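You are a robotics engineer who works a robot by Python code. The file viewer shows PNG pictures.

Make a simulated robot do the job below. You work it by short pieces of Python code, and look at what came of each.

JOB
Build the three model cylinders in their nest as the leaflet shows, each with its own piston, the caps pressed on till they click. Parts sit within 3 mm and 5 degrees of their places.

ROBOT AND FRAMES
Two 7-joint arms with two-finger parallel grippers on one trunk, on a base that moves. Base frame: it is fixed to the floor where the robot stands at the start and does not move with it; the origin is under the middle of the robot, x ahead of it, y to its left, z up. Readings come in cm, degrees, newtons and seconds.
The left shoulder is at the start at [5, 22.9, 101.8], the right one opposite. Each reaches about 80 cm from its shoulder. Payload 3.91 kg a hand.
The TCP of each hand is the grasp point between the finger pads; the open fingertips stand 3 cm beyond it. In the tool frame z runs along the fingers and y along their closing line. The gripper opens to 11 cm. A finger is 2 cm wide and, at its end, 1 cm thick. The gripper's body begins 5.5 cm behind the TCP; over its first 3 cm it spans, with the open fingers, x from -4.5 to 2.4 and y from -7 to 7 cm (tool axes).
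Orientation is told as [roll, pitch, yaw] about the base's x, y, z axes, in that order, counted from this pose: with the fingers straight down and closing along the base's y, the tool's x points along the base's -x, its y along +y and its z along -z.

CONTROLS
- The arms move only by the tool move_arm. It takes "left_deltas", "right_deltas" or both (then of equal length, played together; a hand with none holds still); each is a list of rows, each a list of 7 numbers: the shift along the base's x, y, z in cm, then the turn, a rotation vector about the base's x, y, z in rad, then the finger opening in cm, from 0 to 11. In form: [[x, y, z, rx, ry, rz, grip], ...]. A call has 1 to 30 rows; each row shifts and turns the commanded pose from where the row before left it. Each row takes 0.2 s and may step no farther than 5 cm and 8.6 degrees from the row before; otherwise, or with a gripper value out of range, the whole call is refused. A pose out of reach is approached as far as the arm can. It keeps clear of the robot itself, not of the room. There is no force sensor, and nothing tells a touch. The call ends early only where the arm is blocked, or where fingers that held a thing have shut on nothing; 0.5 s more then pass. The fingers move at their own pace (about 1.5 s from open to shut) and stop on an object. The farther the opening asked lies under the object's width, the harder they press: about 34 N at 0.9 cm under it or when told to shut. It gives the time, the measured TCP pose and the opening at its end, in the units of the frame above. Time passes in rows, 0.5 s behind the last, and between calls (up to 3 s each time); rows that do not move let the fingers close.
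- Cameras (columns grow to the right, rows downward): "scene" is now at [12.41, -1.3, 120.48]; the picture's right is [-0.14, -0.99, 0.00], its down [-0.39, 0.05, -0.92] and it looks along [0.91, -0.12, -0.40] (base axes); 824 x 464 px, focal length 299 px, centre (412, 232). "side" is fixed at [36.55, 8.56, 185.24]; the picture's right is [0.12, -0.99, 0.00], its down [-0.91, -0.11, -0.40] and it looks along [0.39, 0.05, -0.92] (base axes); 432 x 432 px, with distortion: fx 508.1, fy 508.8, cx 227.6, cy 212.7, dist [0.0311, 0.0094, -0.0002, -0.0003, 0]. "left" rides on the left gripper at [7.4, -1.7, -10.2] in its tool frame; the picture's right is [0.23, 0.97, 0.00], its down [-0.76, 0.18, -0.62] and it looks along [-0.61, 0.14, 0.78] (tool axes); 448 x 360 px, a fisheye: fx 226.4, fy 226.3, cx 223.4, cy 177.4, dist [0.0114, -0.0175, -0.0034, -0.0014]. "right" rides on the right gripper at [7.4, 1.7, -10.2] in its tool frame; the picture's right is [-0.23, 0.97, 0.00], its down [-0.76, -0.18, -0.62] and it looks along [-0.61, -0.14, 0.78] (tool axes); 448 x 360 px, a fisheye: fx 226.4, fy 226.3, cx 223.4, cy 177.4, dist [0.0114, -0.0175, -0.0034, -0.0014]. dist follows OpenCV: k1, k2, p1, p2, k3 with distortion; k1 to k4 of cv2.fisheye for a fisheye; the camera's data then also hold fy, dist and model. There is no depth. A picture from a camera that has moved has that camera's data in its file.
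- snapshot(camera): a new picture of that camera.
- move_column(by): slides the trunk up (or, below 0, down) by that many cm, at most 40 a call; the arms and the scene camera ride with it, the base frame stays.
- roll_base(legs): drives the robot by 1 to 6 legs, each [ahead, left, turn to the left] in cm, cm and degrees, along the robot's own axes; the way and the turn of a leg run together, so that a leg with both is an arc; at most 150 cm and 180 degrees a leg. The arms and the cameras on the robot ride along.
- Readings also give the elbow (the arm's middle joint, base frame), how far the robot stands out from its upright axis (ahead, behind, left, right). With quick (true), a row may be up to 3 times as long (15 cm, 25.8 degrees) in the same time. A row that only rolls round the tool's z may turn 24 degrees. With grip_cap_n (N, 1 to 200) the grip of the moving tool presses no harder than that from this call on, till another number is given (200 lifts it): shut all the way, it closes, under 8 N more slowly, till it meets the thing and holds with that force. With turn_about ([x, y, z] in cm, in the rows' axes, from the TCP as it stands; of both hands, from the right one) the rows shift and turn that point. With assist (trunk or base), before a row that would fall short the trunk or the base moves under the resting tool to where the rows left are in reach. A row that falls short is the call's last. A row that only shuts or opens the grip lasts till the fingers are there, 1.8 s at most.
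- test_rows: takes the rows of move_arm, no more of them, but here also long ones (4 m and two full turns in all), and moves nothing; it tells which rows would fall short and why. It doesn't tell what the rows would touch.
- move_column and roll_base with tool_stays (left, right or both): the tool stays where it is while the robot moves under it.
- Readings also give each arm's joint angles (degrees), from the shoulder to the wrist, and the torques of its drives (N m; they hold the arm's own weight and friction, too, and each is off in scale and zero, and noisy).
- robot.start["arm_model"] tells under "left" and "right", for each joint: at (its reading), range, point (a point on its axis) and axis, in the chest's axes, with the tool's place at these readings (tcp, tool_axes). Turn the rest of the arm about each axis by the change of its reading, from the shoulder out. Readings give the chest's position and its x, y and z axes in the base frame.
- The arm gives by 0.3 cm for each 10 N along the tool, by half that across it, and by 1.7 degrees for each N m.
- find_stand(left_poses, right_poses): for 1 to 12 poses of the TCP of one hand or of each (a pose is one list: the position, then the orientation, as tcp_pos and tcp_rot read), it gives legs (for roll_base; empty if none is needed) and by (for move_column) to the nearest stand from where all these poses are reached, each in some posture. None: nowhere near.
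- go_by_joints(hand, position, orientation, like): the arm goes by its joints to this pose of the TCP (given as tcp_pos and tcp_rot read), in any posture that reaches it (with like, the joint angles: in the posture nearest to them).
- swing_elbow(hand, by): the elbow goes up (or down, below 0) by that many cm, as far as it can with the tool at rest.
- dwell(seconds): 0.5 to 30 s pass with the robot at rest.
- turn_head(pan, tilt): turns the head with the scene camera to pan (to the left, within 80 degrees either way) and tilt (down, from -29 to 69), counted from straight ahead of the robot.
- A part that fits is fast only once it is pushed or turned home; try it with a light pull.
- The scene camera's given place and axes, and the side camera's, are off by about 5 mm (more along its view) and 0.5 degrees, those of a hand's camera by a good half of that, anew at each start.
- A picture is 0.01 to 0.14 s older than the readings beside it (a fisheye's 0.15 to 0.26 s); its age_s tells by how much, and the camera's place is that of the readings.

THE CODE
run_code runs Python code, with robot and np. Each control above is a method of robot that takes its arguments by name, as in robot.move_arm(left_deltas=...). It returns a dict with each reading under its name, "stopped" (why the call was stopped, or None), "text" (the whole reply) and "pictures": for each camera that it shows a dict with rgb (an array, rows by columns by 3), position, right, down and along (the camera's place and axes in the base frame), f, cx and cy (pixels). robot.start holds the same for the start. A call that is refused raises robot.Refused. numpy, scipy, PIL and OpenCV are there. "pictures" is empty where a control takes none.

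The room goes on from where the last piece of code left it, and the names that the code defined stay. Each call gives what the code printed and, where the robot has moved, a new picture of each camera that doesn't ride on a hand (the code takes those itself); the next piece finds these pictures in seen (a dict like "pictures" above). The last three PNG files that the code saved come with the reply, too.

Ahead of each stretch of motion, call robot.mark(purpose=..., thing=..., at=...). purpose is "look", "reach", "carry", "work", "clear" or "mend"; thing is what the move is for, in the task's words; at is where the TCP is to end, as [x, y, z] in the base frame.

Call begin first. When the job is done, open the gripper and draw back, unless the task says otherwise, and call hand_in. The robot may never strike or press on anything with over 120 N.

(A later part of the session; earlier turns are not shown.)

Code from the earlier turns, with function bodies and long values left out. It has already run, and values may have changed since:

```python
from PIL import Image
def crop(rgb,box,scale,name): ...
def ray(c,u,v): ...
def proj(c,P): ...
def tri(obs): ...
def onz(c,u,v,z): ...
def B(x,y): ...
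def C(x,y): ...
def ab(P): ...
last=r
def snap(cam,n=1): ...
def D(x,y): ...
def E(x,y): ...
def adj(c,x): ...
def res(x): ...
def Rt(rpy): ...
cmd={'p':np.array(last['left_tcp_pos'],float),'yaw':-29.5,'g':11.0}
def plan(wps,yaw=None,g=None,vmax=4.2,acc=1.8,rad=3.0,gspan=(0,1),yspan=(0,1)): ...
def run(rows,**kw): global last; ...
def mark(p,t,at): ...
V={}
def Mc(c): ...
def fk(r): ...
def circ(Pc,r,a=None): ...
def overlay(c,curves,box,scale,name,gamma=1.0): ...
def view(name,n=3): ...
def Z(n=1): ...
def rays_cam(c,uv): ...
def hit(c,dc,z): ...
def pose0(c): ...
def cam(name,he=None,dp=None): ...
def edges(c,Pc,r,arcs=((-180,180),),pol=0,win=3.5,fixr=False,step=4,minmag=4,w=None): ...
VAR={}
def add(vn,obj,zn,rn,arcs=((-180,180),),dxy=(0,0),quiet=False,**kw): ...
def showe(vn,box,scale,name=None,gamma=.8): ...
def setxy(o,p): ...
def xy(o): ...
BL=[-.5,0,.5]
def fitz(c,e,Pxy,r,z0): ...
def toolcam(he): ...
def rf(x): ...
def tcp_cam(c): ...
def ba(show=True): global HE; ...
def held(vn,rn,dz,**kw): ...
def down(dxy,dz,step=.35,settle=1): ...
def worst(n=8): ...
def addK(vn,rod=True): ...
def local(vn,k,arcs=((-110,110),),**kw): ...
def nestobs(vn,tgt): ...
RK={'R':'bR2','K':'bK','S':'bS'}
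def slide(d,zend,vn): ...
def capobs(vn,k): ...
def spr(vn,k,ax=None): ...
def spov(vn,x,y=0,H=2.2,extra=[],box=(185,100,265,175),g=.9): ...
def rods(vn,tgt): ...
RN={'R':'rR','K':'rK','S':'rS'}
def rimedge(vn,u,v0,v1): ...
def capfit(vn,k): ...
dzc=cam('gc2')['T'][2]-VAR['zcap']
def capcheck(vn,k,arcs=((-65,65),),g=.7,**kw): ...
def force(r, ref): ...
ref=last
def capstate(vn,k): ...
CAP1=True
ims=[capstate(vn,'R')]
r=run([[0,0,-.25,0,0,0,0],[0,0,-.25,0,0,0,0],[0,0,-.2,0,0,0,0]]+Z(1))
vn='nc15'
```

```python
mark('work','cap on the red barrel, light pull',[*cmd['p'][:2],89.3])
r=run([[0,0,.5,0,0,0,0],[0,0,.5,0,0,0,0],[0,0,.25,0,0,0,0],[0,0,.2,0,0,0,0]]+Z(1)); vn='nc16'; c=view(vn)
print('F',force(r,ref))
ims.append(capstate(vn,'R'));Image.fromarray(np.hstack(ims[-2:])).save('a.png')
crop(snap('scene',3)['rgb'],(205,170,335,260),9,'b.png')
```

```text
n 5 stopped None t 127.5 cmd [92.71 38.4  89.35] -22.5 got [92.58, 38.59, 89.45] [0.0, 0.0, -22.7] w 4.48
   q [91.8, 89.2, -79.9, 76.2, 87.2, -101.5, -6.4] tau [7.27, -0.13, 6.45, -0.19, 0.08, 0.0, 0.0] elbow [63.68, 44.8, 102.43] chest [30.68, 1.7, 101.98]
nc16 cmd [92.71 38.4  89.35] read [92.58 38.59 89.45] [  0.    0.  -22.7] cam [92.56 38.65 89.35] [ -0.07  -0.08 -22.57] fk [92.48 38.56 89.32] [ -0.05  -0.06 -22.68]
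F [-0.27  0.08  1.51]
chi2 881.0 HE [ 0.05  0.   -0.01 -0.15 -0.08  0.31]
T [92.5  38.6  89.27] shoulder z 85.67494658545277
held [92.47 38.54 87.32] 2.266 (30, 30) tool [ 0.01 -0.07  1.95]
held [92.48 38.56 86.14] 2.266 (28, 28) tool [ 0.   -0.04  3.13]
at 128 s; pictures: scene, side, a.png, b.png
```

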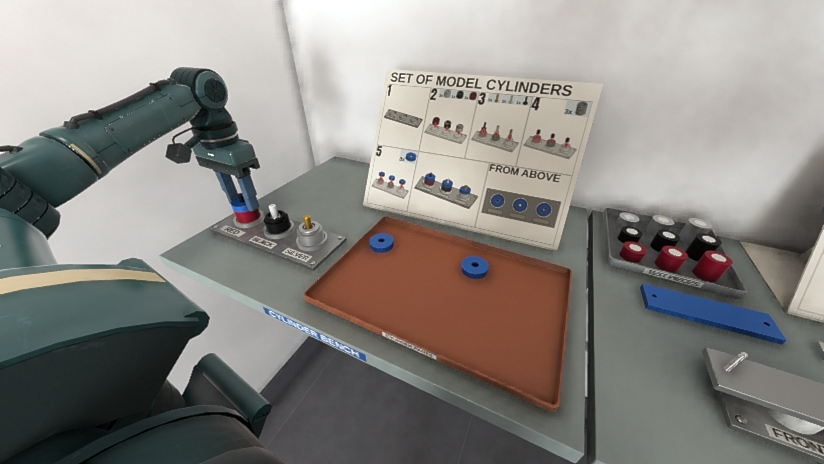

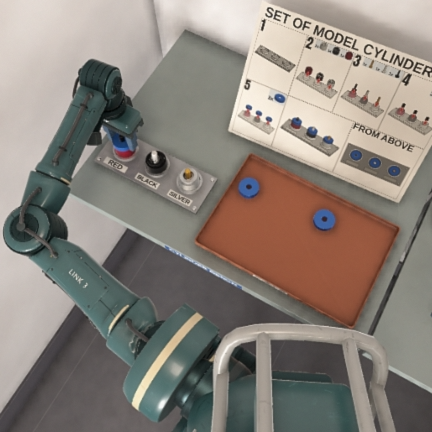

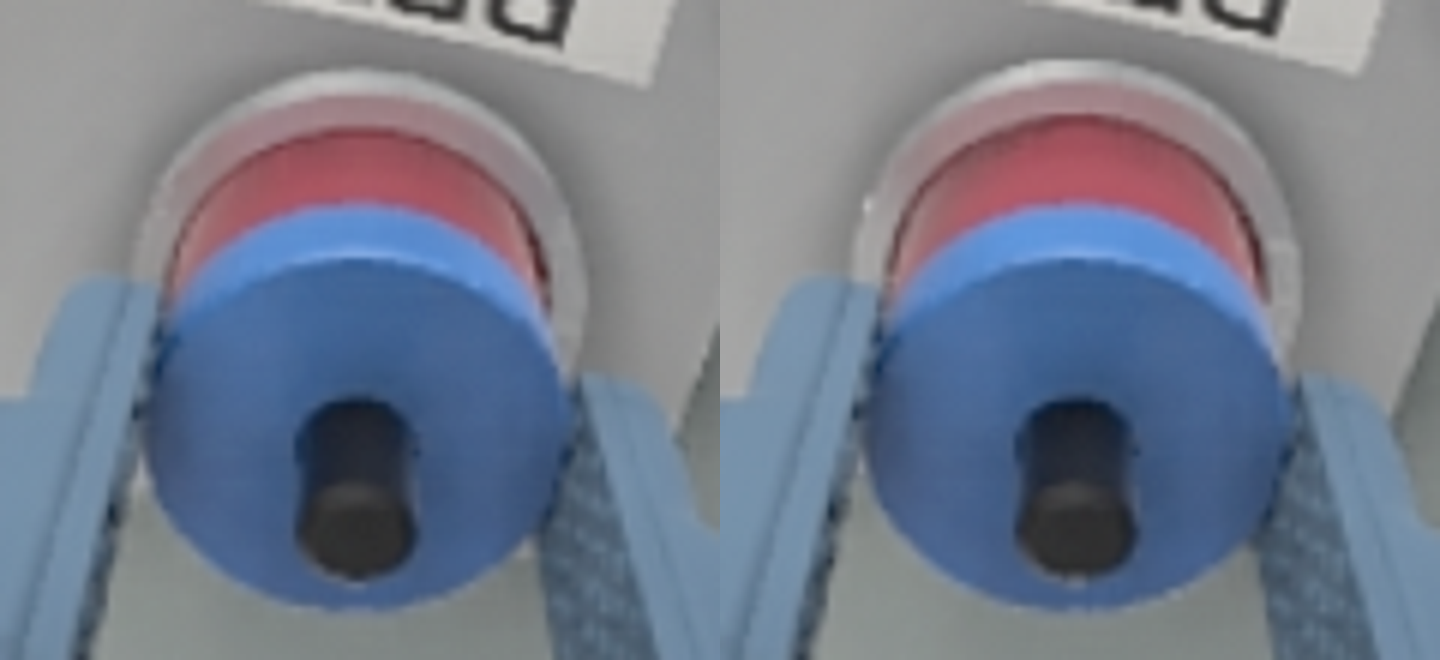

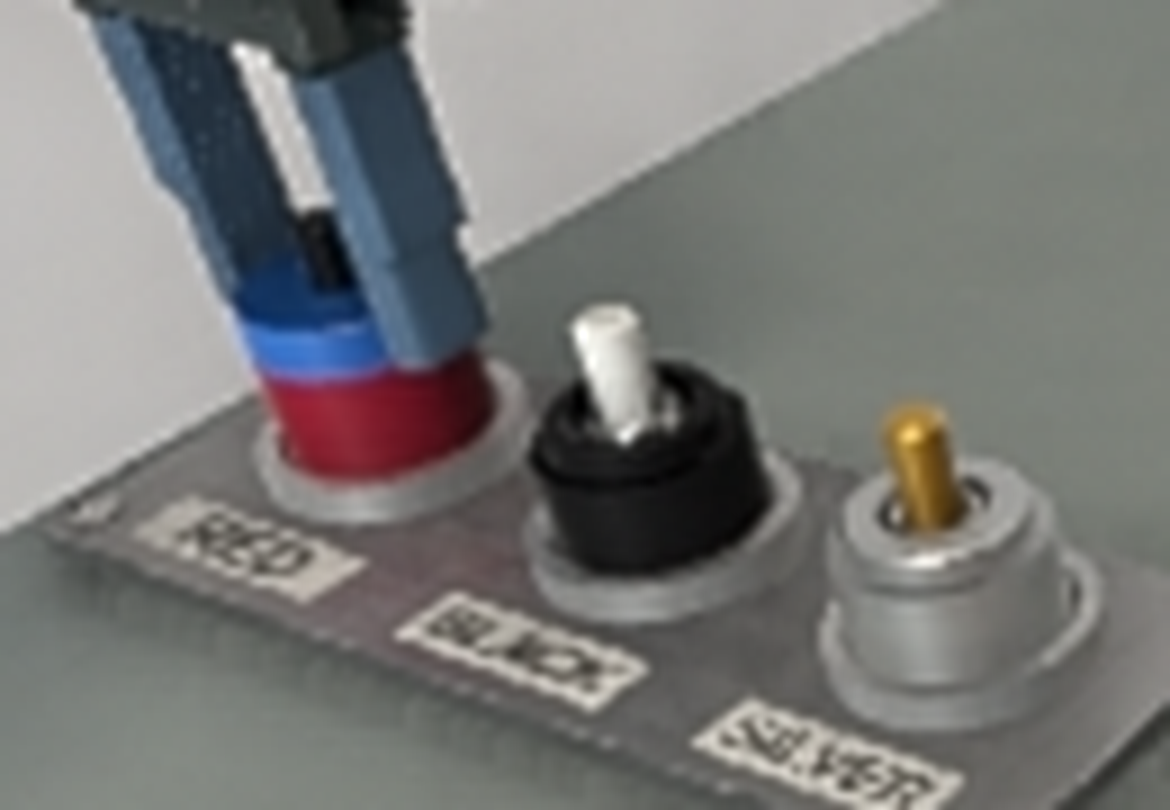

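```python
mark('carry','red cylinder back onto its seat',[*cmd['p'][:2],88.9])
r=run([[-.04,-.02,-.25,0,0,0,0],[0,0,-.22,0,0,0,0]]);print(force(r,ref))
mark('clear','red cylinder',cmd['p']+[0,0,5])
r=run([[0,0,0,0,0,0,5.8]]); c=view('nc17');overlay(c,[],(60,50,448,220),3.5,'b.png',.7)
assert r['left_grip_width']>5.5
t=xy('cap3')+[.1,-.13]
mark('reach','cap',[*t,85.6])
r=run(plan([[*cmd['p'][:2],95],[*t,93.5],[*t,88.3]],rad=2.5,acc=1.6)+Z(1)); vn='hc3';c=view(vn)
d=capfit(vn,'cap3');assert np.linalg.norm(d[:2])<.45
dzz=np.clip(cam(vn)['T'][2]-cmd['p'][2],-.15,.1)
r=run(plan([[*(cmd['p'][:2]+.75*d[:2]),85.6-dzz*.7]],acc=1.2)); vn='gc30';c=view(vn)
d=capfit(vn,'cap3');assert abs((cam(vn)['R'].T@d)[1])<.25
r=run([[0,0,0,0,0,0,0]]); c=view('gc3');d=capfit('gc3','cap3')
overlay(V['gc3'],[],(60,70,448,220),4,'a.png');
```

```text
n 2 stopped None t 128.2 cmd [92.67 38.38 88.88] -22.5 got [92.5, 38.53, 89.0] [0.1, -0.1, -22.7] w 4.48
   q [91.2, 89.5, -80.2, 76.6, 87.5, -100.6, -6.3] tau [5.43, 0.3, 5.3, 0.02, 0.17, 0.19, 0.02] elbow [63.48, 45.01, 102.57] chest [30.63, 1.69, 101.99]
[ 0.41 -0.53 -3.28]
n 1 stopped None t 128.7 cmd [92.67 38.38 88.88] -22.5 got [92.53, 38.65, 88.87] [0.1, -0.1, -22.7] w 5.8
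   q [91.2, 89.4, -80.3, 76.5, 87.4, -100.4, -6.3] tau [6.06, 0.06, 6.22, -0.04, 0.05, -0.03, 0.01] elbow [63.48, 45.01, 102.57] chest [30.67, 1.69, 101.98]
nc17 cmd [92.67 38.38 88.88] read [92.53 38.65 88.87] [  0.1  -0.1 -22.7] cam [92.6  38.57 88.7 ] [ -0.03  -0.26 -22.62] fk [92.52 38.52 88.81] [  0.06  -0.2  -22.72]
n 18 stopped None t 132.6 cmd [80.56 -7.69 88.3 ] -22.5 got [80.26, -7.49, 88.13] [0.1, -0.1, -22.7] w 5.8
   q [90.9, 38.7, -82.1, 97.1, 91.6, -98.2, 65.4] tau [14.08, 0.4, 6.74, -0.03, 0.08, -0.01, 0.06] elbow [77.3, 21.9, 102.78] chest [30.68, 1.69, 101.94]
hc3 cmd [80.56 -7.69 88.3 ] read [80.26 -7.49 88.13] [  0.1  -0.1 -22.7] cam [80.28 -7.58 88.14] [  0.01  -0.15 -22.66] fk [80.25 -7.51 88.01] [ -0.04  -0.18 -22.71]
cap3 [80.46 -7.59 83.54] 0.628 (36, 36) map [80.46 -7.56] d [ 0.21 -0.06 -4.56] tool [-0.21  0.03  4.56]
n 3 stopped None t 133.6 cmd [80.72 -7.74 85.7 ] -22.5 got [80.46, -7.62, 85.75] [0.1, -0.1, -22.7] w 5.8
   q [88.3, 38.8, -83.1, 97.3, 89.3, -95.9, 65.2] tau [13.42, 0.23, 6.42, -0.2, 0.02, 0.06, 0.04] elbow [77.38, 22.17, 101.25] chest [30.68, 1.7, 101.94]
gc30 cmd [80.72 -7.74 85.7 ] read [80.46 -7.62 85.75] [  0.1  -0.1 -22.7] cam [80.51 -7.55 85.58] [  0.01  -0.09 -22.72] fk [80.34 -7.59 85.52] [ -0.    -0.13 -22.73]
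cap3 [80.49 -7.57 83.54] 0.632 (36, 36) map [80.46 -7.56] d [ 0.07  0.02 -2.08] tool [-0.05  0.04  2.08]
n 1 stopped None t 134.7 cmd [80.72 -7.74 85.7 ] -22.5 got [80.45, -7.63, 85.75] [0.1, -0.1, -22.7] w 4.5
   q [88.3, 38.8, -83.1, 97.3, 89.3, -95.9, 65.2] tau [13.9, 0.91, 6.52, -0.09, 0.09, 0.01, 0.04] elbow [77.38, 22.17, 101.25] chest [30.67, 1.69, 101.94]
gc3 cmd [80.72 -7.74 85.7 ] read [80.45 -7.63 85.75] [  0.1  -0.1 -22.7] cam [80.51 -7.55 85.57] [  0.01  -0.09 -22.72] fk [80.33 -7.6  85.52] [ -0.    -0.13 -22.73]
cap3 [80.49 -7.66 83.54] 0.635 (36, 36) map [80.46 -7.56] d [ 0.08 -0.06 -2.08] tool [-0.09 -0.03  2.08]
at 135 s; pictures: scene, side, b.png, a.png
```

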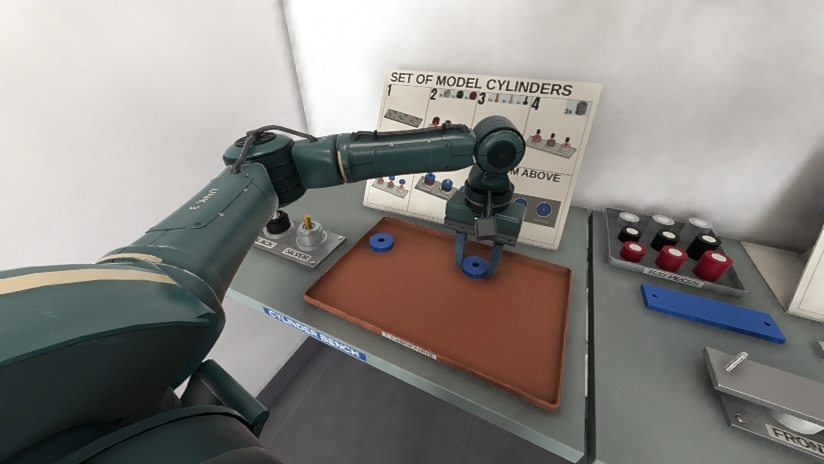

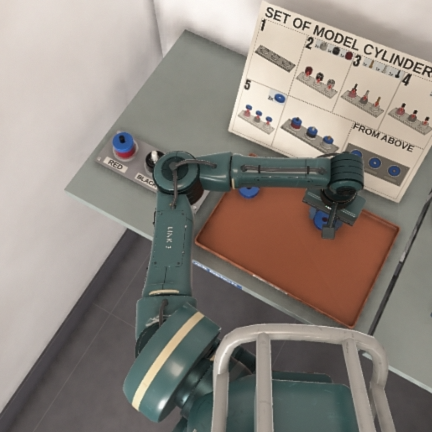

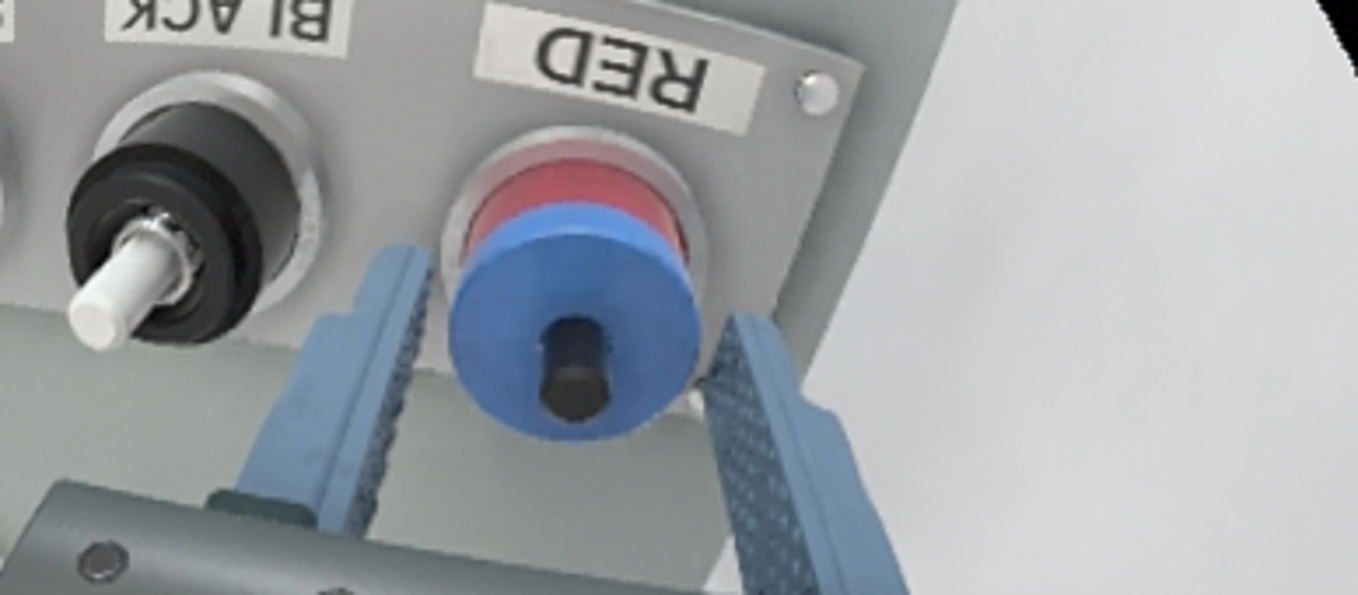

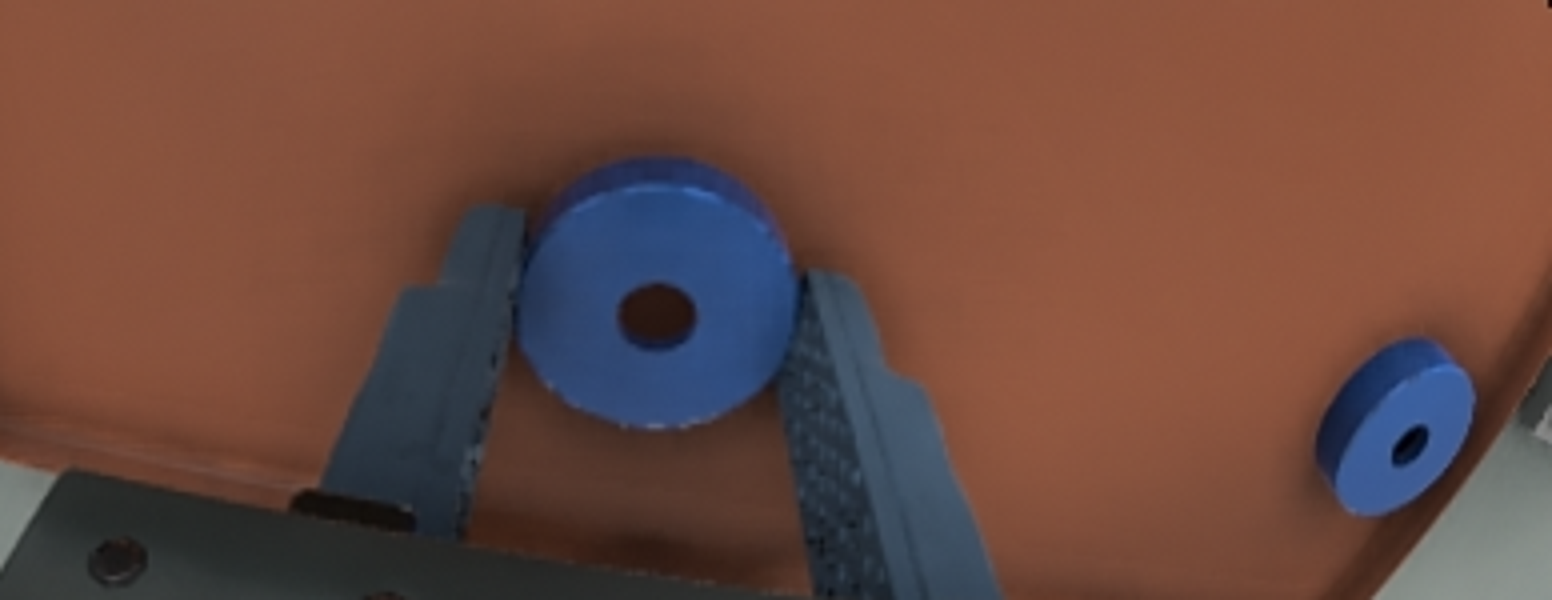

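```python
capobs('gc3','cap1')
t=(xy('rK3')+xy('bK3'))/2+[.18,-.13]
mark('carry','cap',[*t,88.9])
r=run(plan([[*cmd['p'][:2],95],[*t,95.5],[*t,92.0]],rad=2.5,acc=1.4)+Z(2)); vn='nc2'; c=view(vn)
VAR['zcn']=86.95;setxy('cR',[92.46,38.52]);setxy('rR5',[92.46,38.52]);RN['R']='rR5';CAPPED=['R']
def nestobs(vn,tgt):
    for k in CAPPED:
        if k!=tgt: add(vn,'c'+k,'zcn','rcap',((-140,-85),(85,140)),pol=-1,w=BL,fixr=True,quiet=True)
ba(False);dzc=cam('gc3')['T'][2]-VAR['zcap'];print(dzc)
n=cam(vn);h=held(vn,'rhole',dzc,pol=1,w=[-.5,0,1],step=10);HO=list((n['R'].T@(h-n['T']))[:2]+[.01,0])
held(vn,'rcap',dzc,arcs=((120,240),),pol=-1,w=BL,fixr=True)
h,rod,b=capcheck(vn,'K')
```

```text
n 17 stopped None t 138.4 cmd [89.51 30.48 92.  ] -22.5 got [89.37, 30.86, 91.84] [0.1, -0.1, -22.7] w 4.5
   q [93.5, 88.8, -77.6, 91.8, 90.6, -105.7, 10.0] tau [7.21, 0.18, 6.48, -0.41, 0.07, -0.07, 0.04] elbow [63.84, 44.69, 102.53] chest [30.67, 1.7, 101.93]
nc2 cmd [89.51 30.48 92.  ] read [89.37 30.86 91.84] [  0.1  -0.1 -22.7] cam [89.3  30.95 91.77] [  0.05  -0.12 -22.67] fk [89.24 30.89 91.75] [ -0.05  -0.19 -22.65]
chi2 884.8 HE [ 0.05  0.   -0.01 -0.15 -0.08  0.3 ]
2.0214150563946447
held [89.34 30.84 89.77] 0.642 (33, 36) tool [-0.07 -0.04  2.02]
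held [89.3  30.85 89.77] 2.265 (30, 30) tool [-0.03 -0.05  2.02]
chi2 922.7 HE [ 0.05  0.   -0.01 -0.15 -0.08  0.3 ]
local bK3 [89.34 30.62 85.68] (32, 33) map [89.33 30.61]
hole [89.31 30.78 89.76] to rod [ 0.05 -0.14] to barrel [ 0.02 -0.16]
at 138 s; pictures: scene, side, a.png
```

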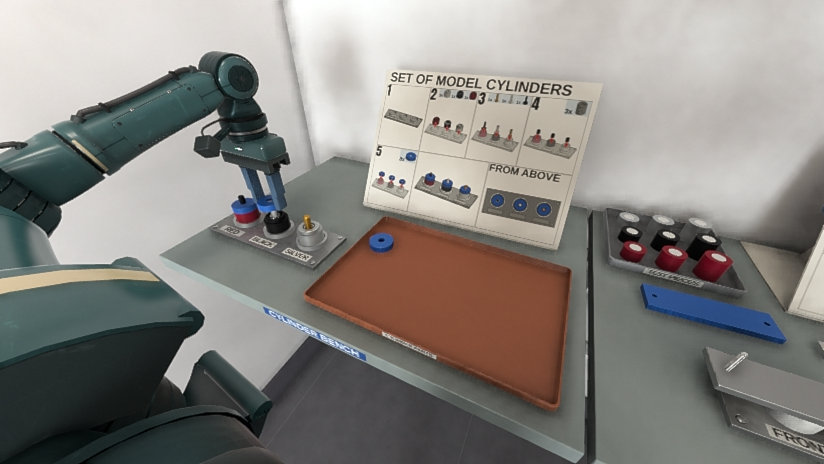

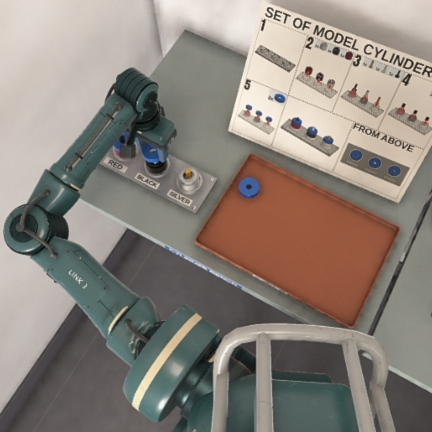

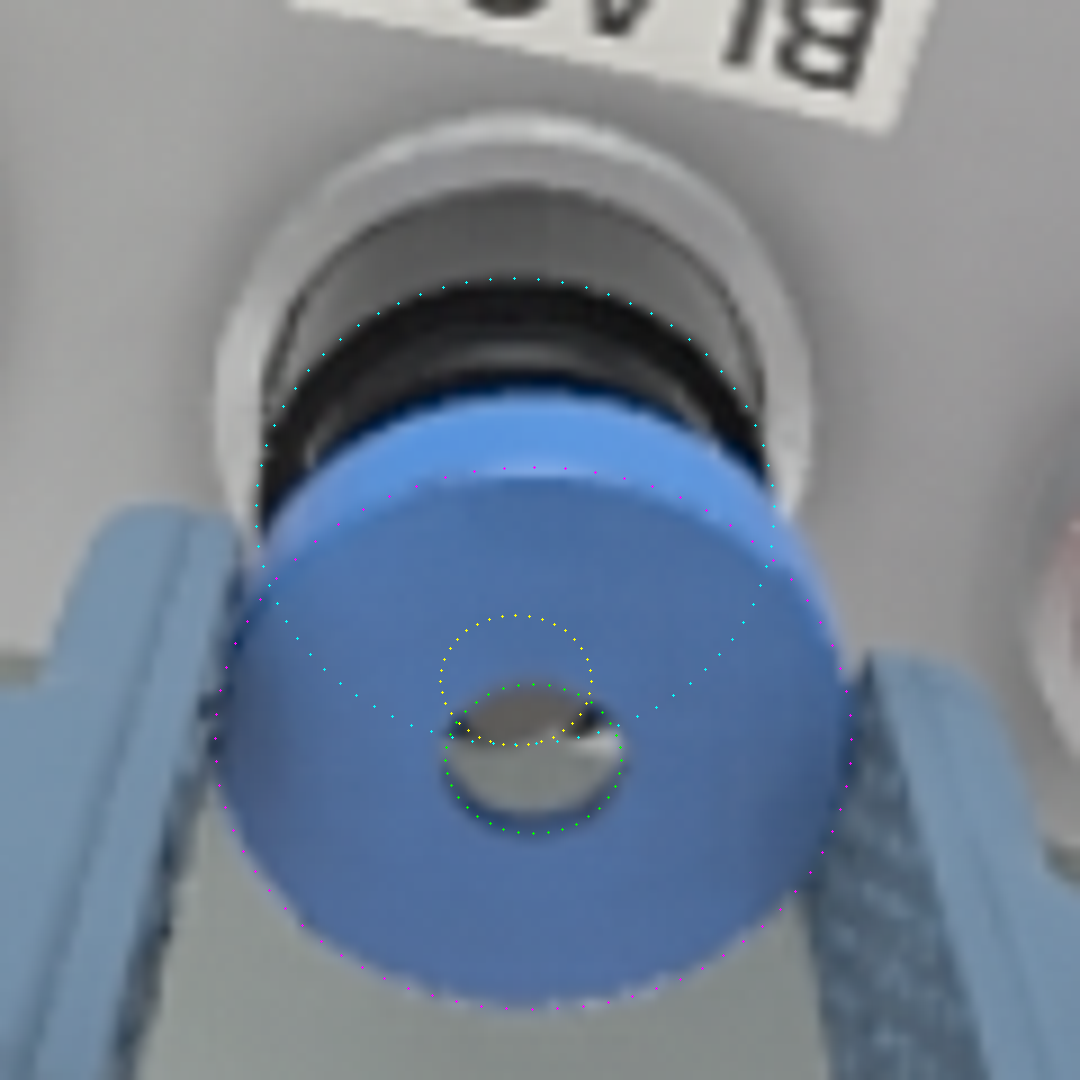

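```python
r=down((.03,-.07),-.55,step=.3,settle=1); vn='nc22'; c=view(vn)
h,rod,b=capcheck(vn,'K');d=(.6*rod+.4*b)-h[:2]
import shutil;shutil.copy('a.png','b.png')
if np.linalg.norm(d)<.13:
    r=run([[d[0]*.8,d[1]*.8,-.12,0,0,0,0],[0,0,-.2,0,0,0,0],[0,0,-.28,0,0,0,0],[0,0,-.42,0,0,0,0],[0,0,-.42,0,0,0,0]]+Z(1)); vn='nc23'; c=view(vn)
    setxy('bK4',xy('bK3'));RK['K']='bK4'
    h,rod,b=capcheck(vn,'K')
```

```text
n 3 stopped None t 139.2 cmd [89.54 30.41 91.45] -22.5 got [89.39, 30.61, 91.26] [0.1, 0.0, -22.7] w 4.5
   q [93.0, 88.7, -77.9, 92.0, 90.6, -104.9, 10.3] tau [6.37, 0.54, 6.11, 0.11, 0.09, 0.09, 0.08] elbow [64.27, 45.11, 102.45] chest [30.67, 1.7, 101.93]
nc22 cmd [89.54 30.41 91.45] read [89.39 30.61 91.26] [  0.1   0.  -22.7] cam [89.35 30.63 91.42] [  0.02  -0.11 -22.66] fk [89.32 30.67 91.32] [ -0.03  -0.19 -22.64]
chi2 962.5 HE [ 0.05  0.   -0.01 -0.15 -0.08  0.3 ]
local bK3 [89.32 30.61 85.68] (31, 33) map [89.33 30.61]
hole [89.41 30.6  89.39] to rod [-0.06  0.03] to barrel [-0.09  0.01]
n 6 stopped None t 140.8 cmd [89.49 30.43 90.01] -22.5 got [89.29, 30.52, 90.03] [0.1, 0.0, -22.7] w 4.5
   q [91.5, 89.3, -78.8, 92.9, 90.6, -102.5, 10.5] tau [6.44, 0.24, 6.39, -0.23, 0.06, 0.07, 0.03] elbow [63.35, 44.89, 102.43] chest [30.67, 1.7, 101.93]
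nc23 cmd [89.49 30.43 90.01] read [89.29 30.52 90.03] [  0.1   0.  -22.7] cam [89.27 30.57 89.9 ] [  0.02  -0.08 -22.62] fk [89.26 30.56 89.99] [  0.03  -0.2  -22.72]
chi2 988.0 HE [ 0.05  0.   -0.01 -0.15 -0.08  0.3 ]
local bK4 [89.35 30.6  85.68] (31, 33) map [89.35 30.6 ]
hole [89.29 30.47 87.99] to rod [0.07 0.17] to barrel [0.07 0.14]
at 141 s; pictures: scene, side, b.png, a.png
```

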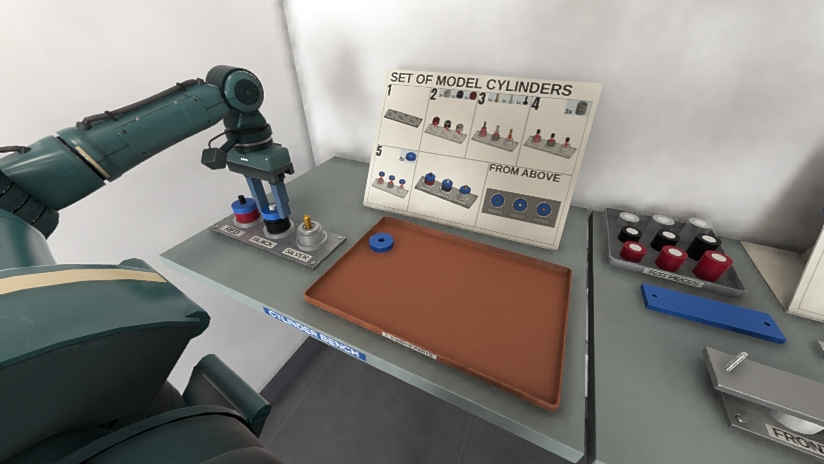

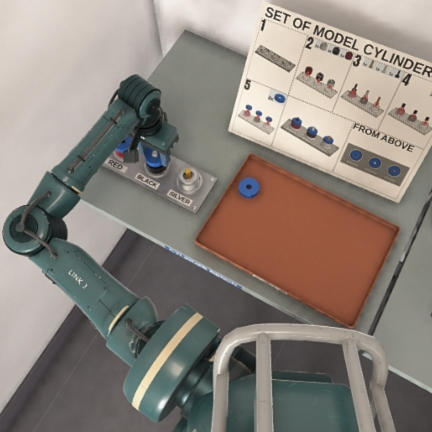

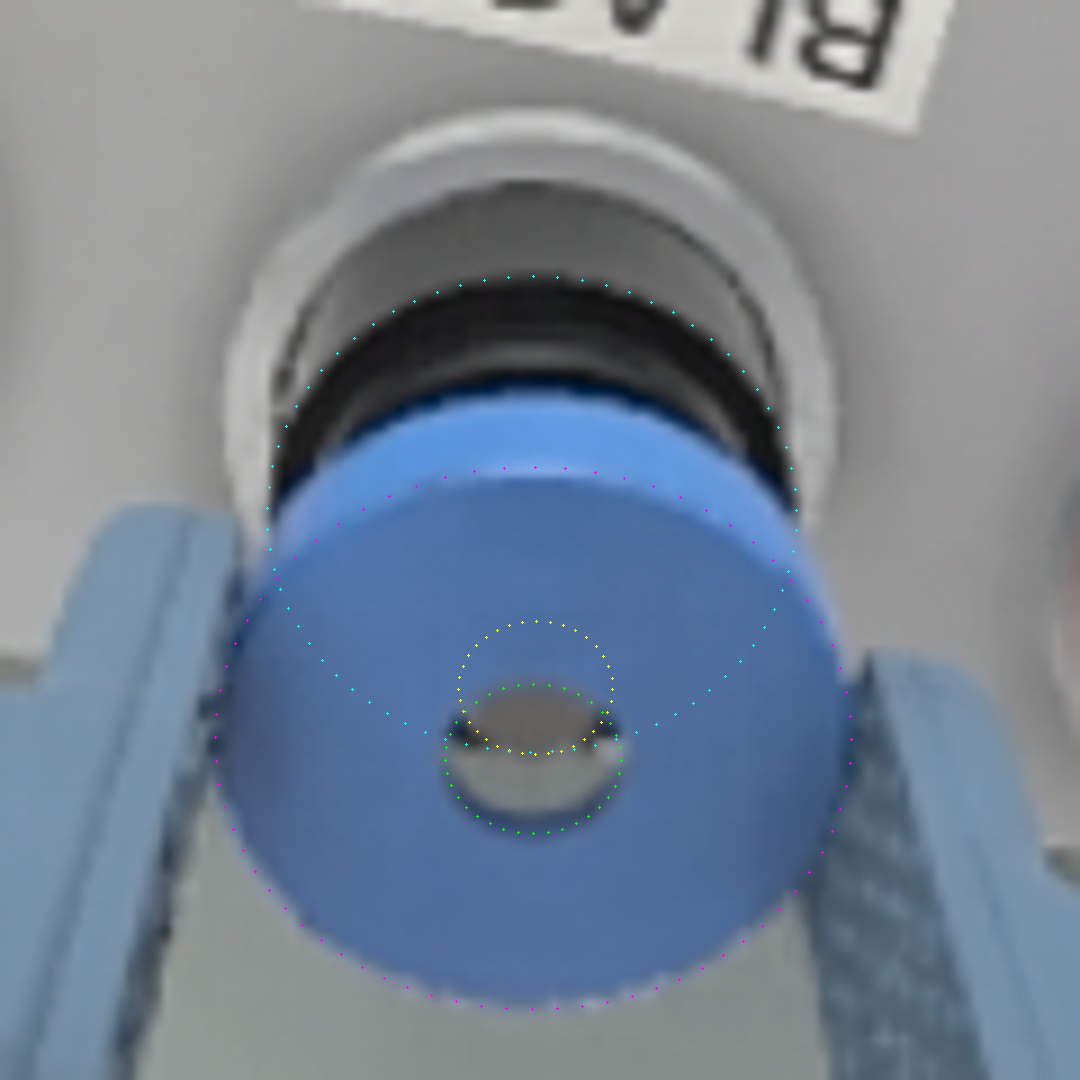

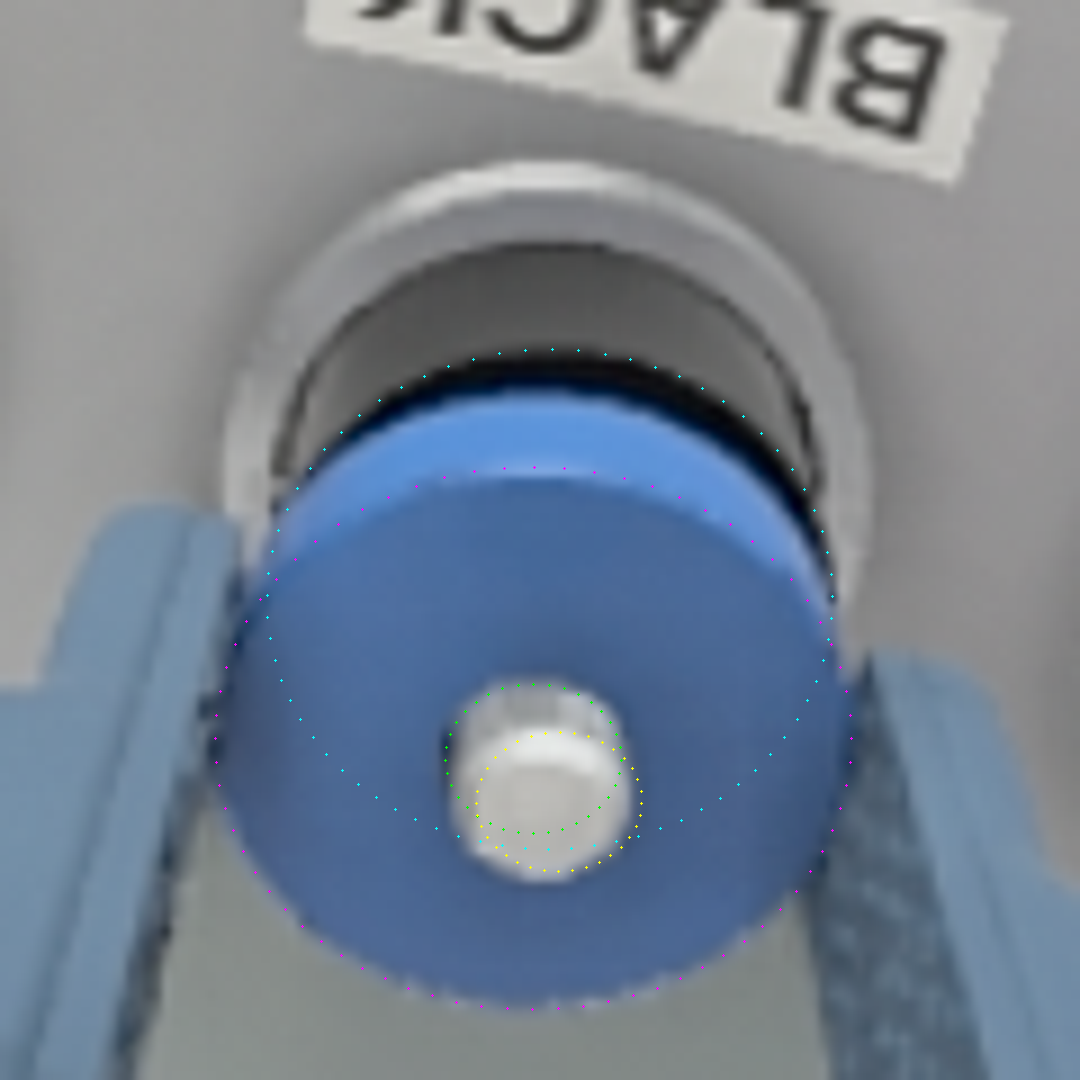

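```python
ref=last
r=run([[.06,.12,-.2,0,0,0,0],[0,0,-.25,0,0,0,0],[0,0,-.3,0,0,0,0],[0,0,-.3,0,0,0,0],[0,0,-.3,0,0,0,0]]);print('F',force(r,ref))
if r['left_tcp_pos'][2]<89.2:
    mark('work','cap on the black barrel',[*cmd['p'][:2],88.9])
    r=run([[0,0,-.27,0,0,0,0],[0,0,-.27,0,0,0,0],[0,0,-.21,0,0,0,0]]+Z(1));print('F',force(r,ref))
vn='nc25'; c=view(vn)
ims=[capstate(vn,'K')];Image.fromarray(np.hstack(ims)).save('a.png')
crop(snap('scene',3)['rgb'],(205,170,335,260),9,'b.png')
```

```text
n 5 stopped None t 142.1 cmd [89.55 30.55 88.66] -22.5 got [89.25, 30.75, 89.0] [0.1, -0.1, -22.6] w 4.5
   q [90.2, 89.7, -79.5, 93.1, 90.5, -100.6, 10.3] tau [4.72, -0.63, 4.8, -0.18, 0.16, 0.5, 0.03] elbow [63.5, 44.93, 102.17] chest [30.68, 1.76, 101.97]
F [ 1.67 -1.6  -6.07]
n 4 stopped None t 143.0 cmd [89.55 30.55 87.91] -22.5 got [89.22, 30.74, 88.98] [0.1, -0.7, -22.6] w 4.5
   q [89.9, 90.0, -79.4, 93.3, 90.5, -99.9, 10.3] tau [-0.77, -0.08, -0.31, 0.63, 0.45, 0.54, -0.01] elbow [63.47, 44.85, 102.41] chest [30.62, 1.59, 102.16]
F [  0.99  -3.01 -22.5 ]
nc25 cmd [89.55 30.55 87.91] read [89.22 30.74 88.98] [  0.1  -0.7 -22.6] cam [89.3  30.64 88.89] [  0.13  -0.71 -22.56] fk [89.33 30.62 89.16] [  0.09  -0.69 -22.59]
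chi2 1005.0 HE [ 0.05  0.   -0.01 -0.15 -0.08  0.3 ]
T [89.24 30.66 88.98] shoulder z 85.67884218024432
held [89.28 30.6  86.96] 2.266 (30, 30) tool [-0.04 -0.05  2.02]
held [89.27 30.61 85.78] 2.266 (28, 28) tool [-0.01 -0.05  3.2 ]
at 143 s; pictures: scene, side, a.png, b.png
```

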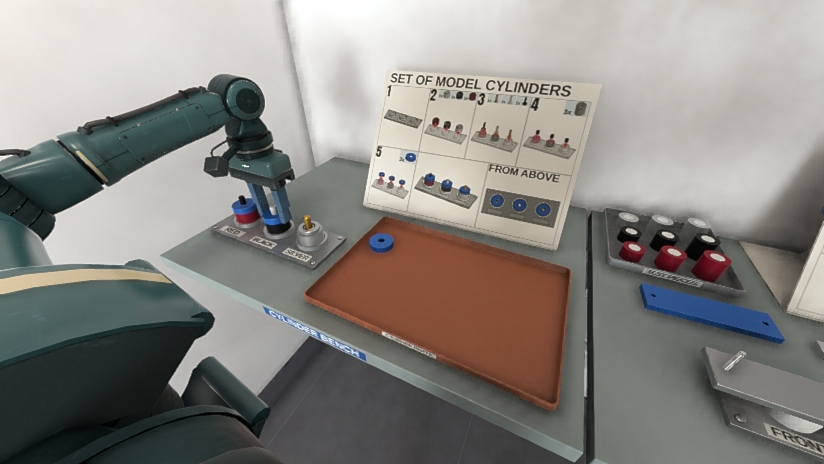

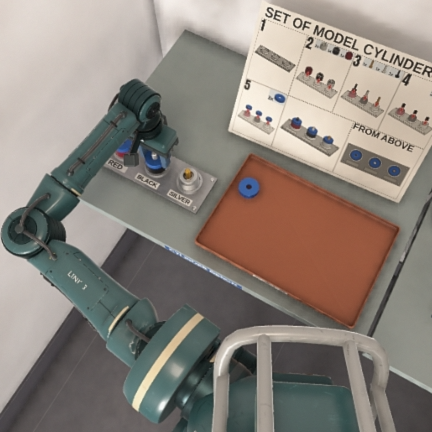

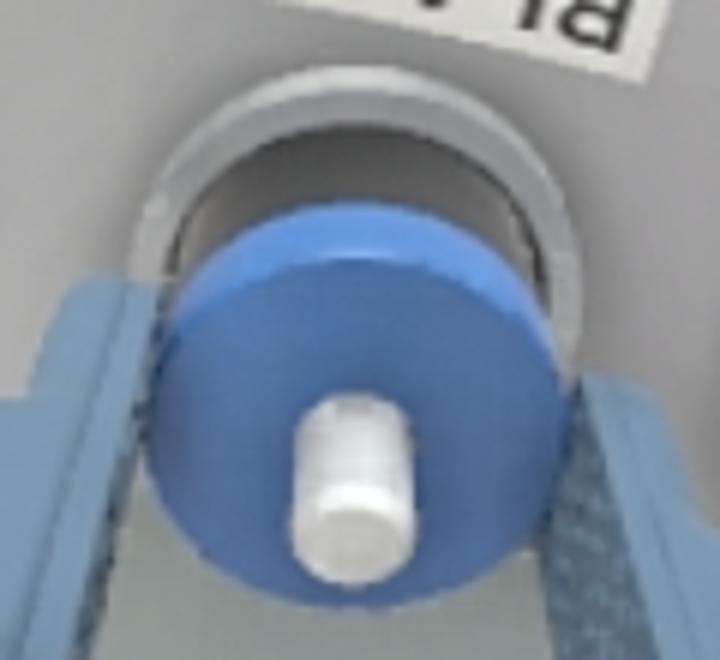

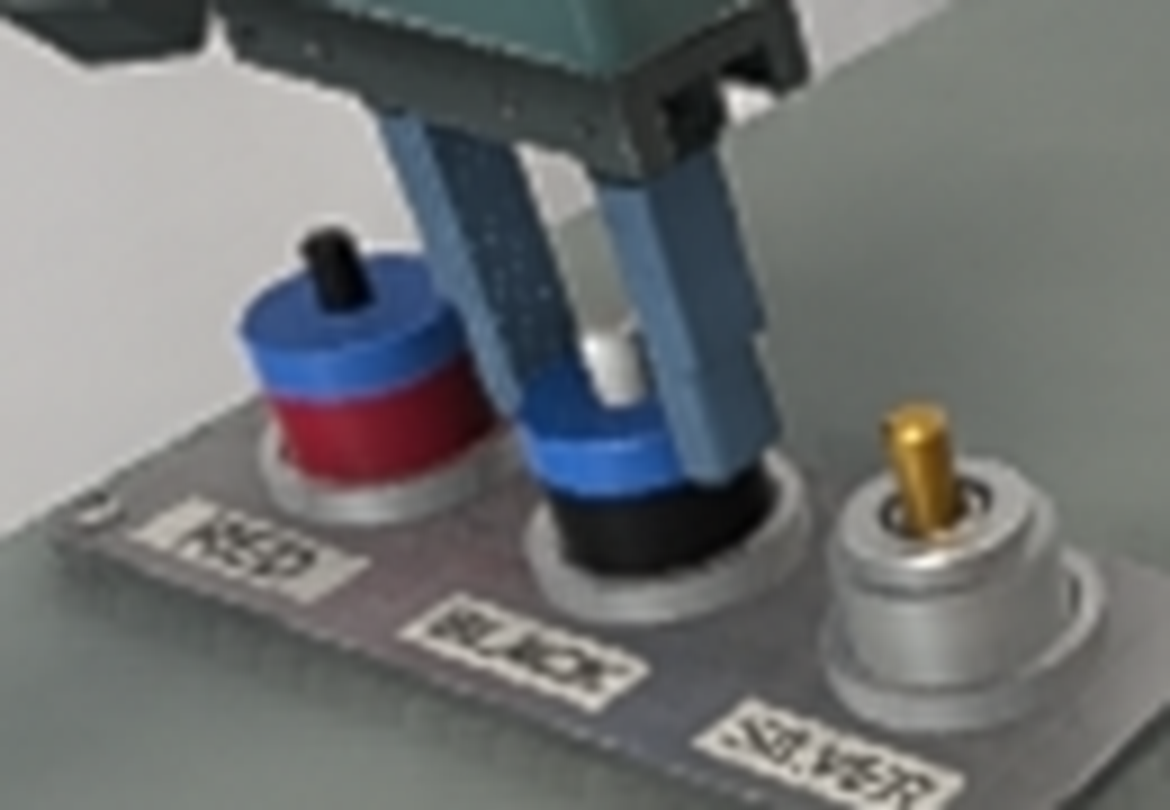

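```python
mark('work','cap on the black barrel, light pull',[*cmd['p'][:2],89.4])
r=run([[0,0,.5,0,0,0,0],[0,0,.5,0,0,0,0],[0,0,.3,0,0,0,0],[0,0,.2,0,0,0,0]]+Z(1)); vn='nc26'; c=view(vn)
print('F',force(r,ref))
ims.append(capstate(vn,'K'));Image.fromarray(np.hstack(ims[-2:])).save('a.png')
crop(snap('scene',3)['rgb'],(205,170,335,260),9,'b.png')
# room beside the last cap
n=cam('npG');print('left rim',ab(onz(cam('nS'),60+245/4,50+410/4,83.6)),ab(onz(cam('nS'),60+228/4,50+410/4,83.6)),ab([*xy('cap1'),0]))
```

```text
n 5 stopped None t 144.1 cmd [89.55 30.55 89.41] -22.5 got [89.18, 30.82, 89.35] [-0.2, 0.0, -22.6] w 4.5
   q [90.2, 89.6, -78.7, 92.7, 90.8, -101.4, 10.1] tau [7.4, 0.42, 7.09, -0.77, -0.26, 0.04, 0.0] elbow [63.4, 45.05, 102.59] chest [30.65, 1.75, 101.99]
nc26 cmd [89.55 30.55 89.41] read [89.18 30.82 89.35] [ -0.2   0.  -22.6] cam [89.34 30.72 89.35] [ -0.23   0.   -22.66] fk [89.26 30.79 89.39] [ -0.25  -0.05 -22.66]
F [0.87 1.49 2.44]
chi2 1043.6 HE [ 0.05  0.   -0.01 -0.15 -0.08  0.31]
T [89.27 30.73 89.2 ] shoulder z 85.68404071965165
held [89.27 30.66 87.17] 2.266 (30, 30) tool [-0.02 -0.06  2.02]
held [89.27 30.68 85.99] 2.266 (28, 28) tool [-0.01 -0.04  3.2 ]
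left rim [74.87 45.88 83.6 ] [74.94 45.47 83.6 ] [76.05 41.7   0.  ]
at 144 s; pictures: scene, side, a.png, b.png
```

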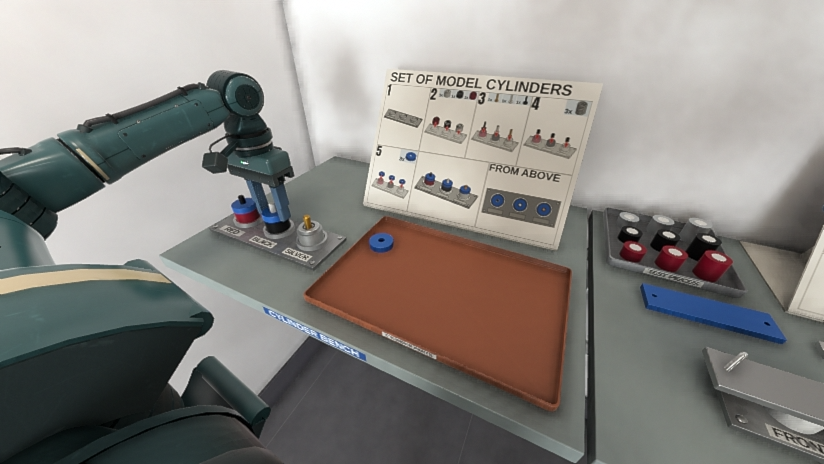

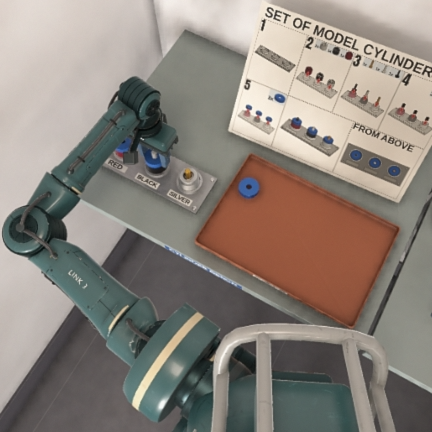

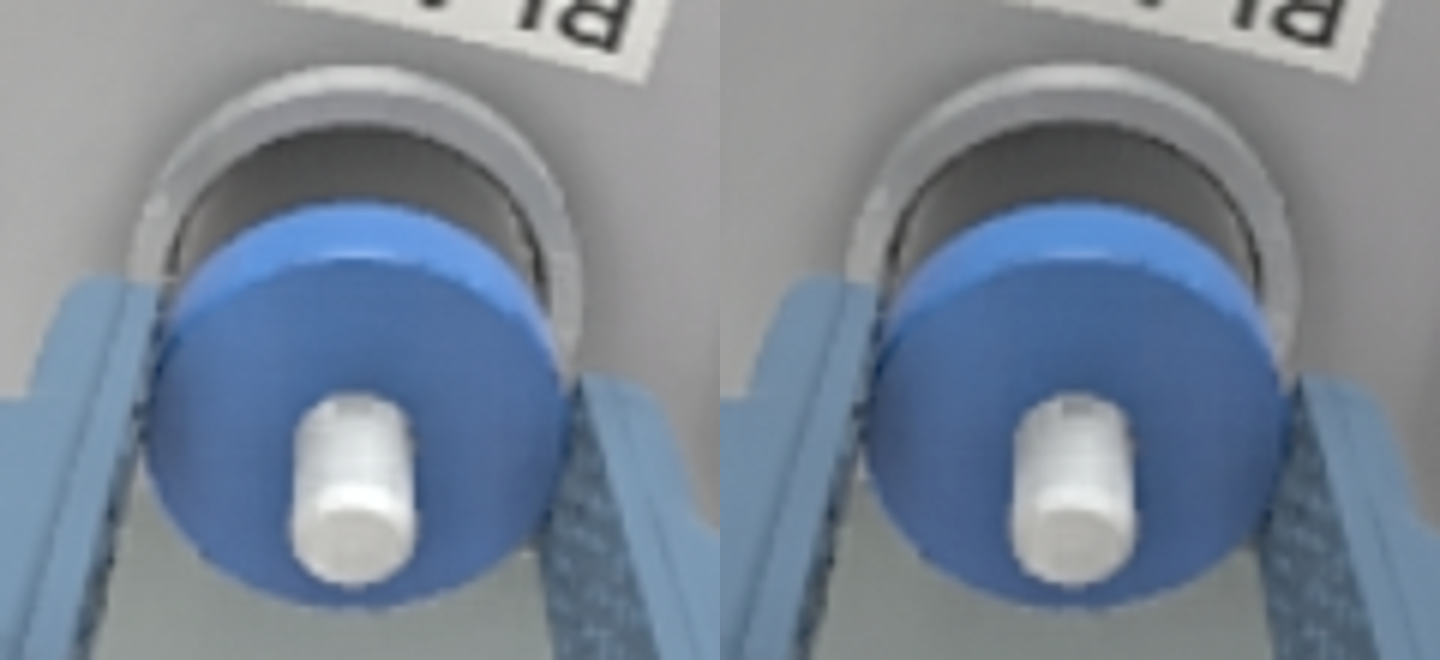

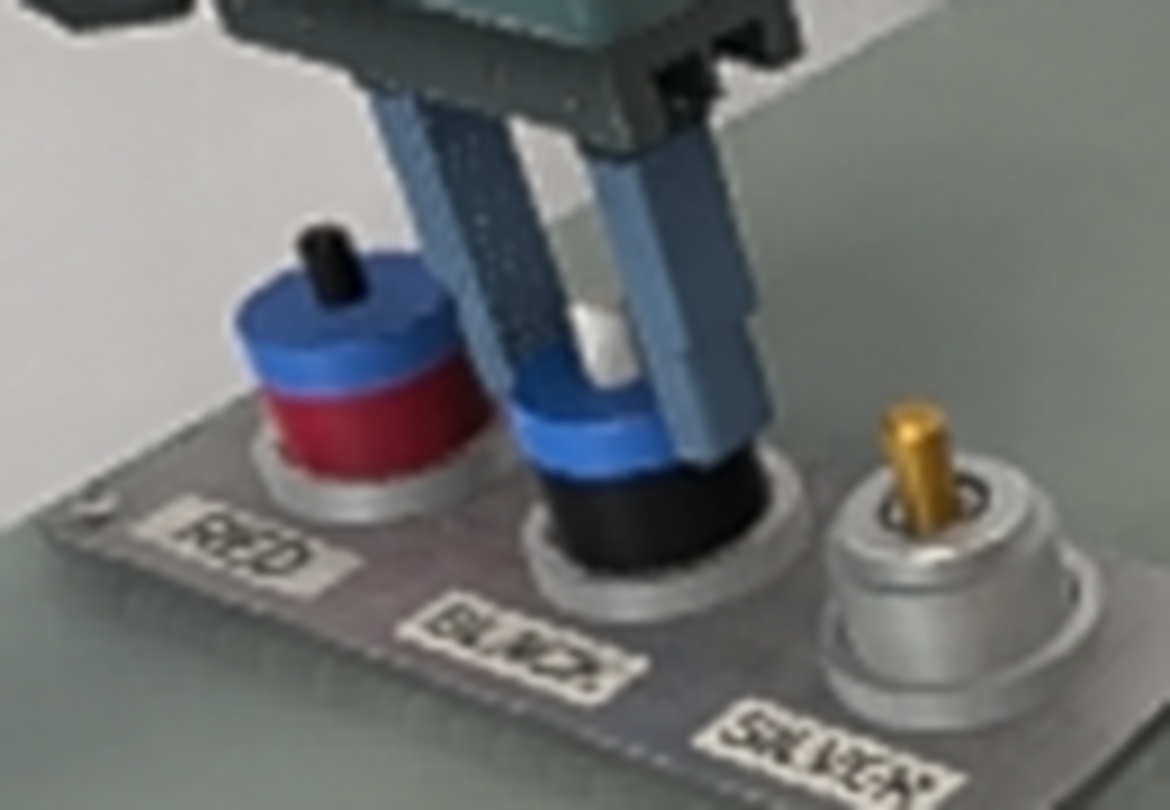

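```python
c=view('nc26b',4);s_=snap('scene',5)
a=overlay(c,[],(165,75,285,185),6,None,.45);b_=overlay(s_,[],(245,190,305,245),12,None,.4)
Image.fromarray(np.hstack([a,b_])).save('a.png')
```

```text
nc26b cmd [89.55 30.55 89.41] read [89.18 30.82 89.35] [ -0.2   0.  -22.6] cam [89.34 30.72 89.35] [ -0.23   0.   -22.66] fk [89.26 30.79 89.39] [ -0.25  -0.05 -22.66]
at 144 s; pictures: a.png
```

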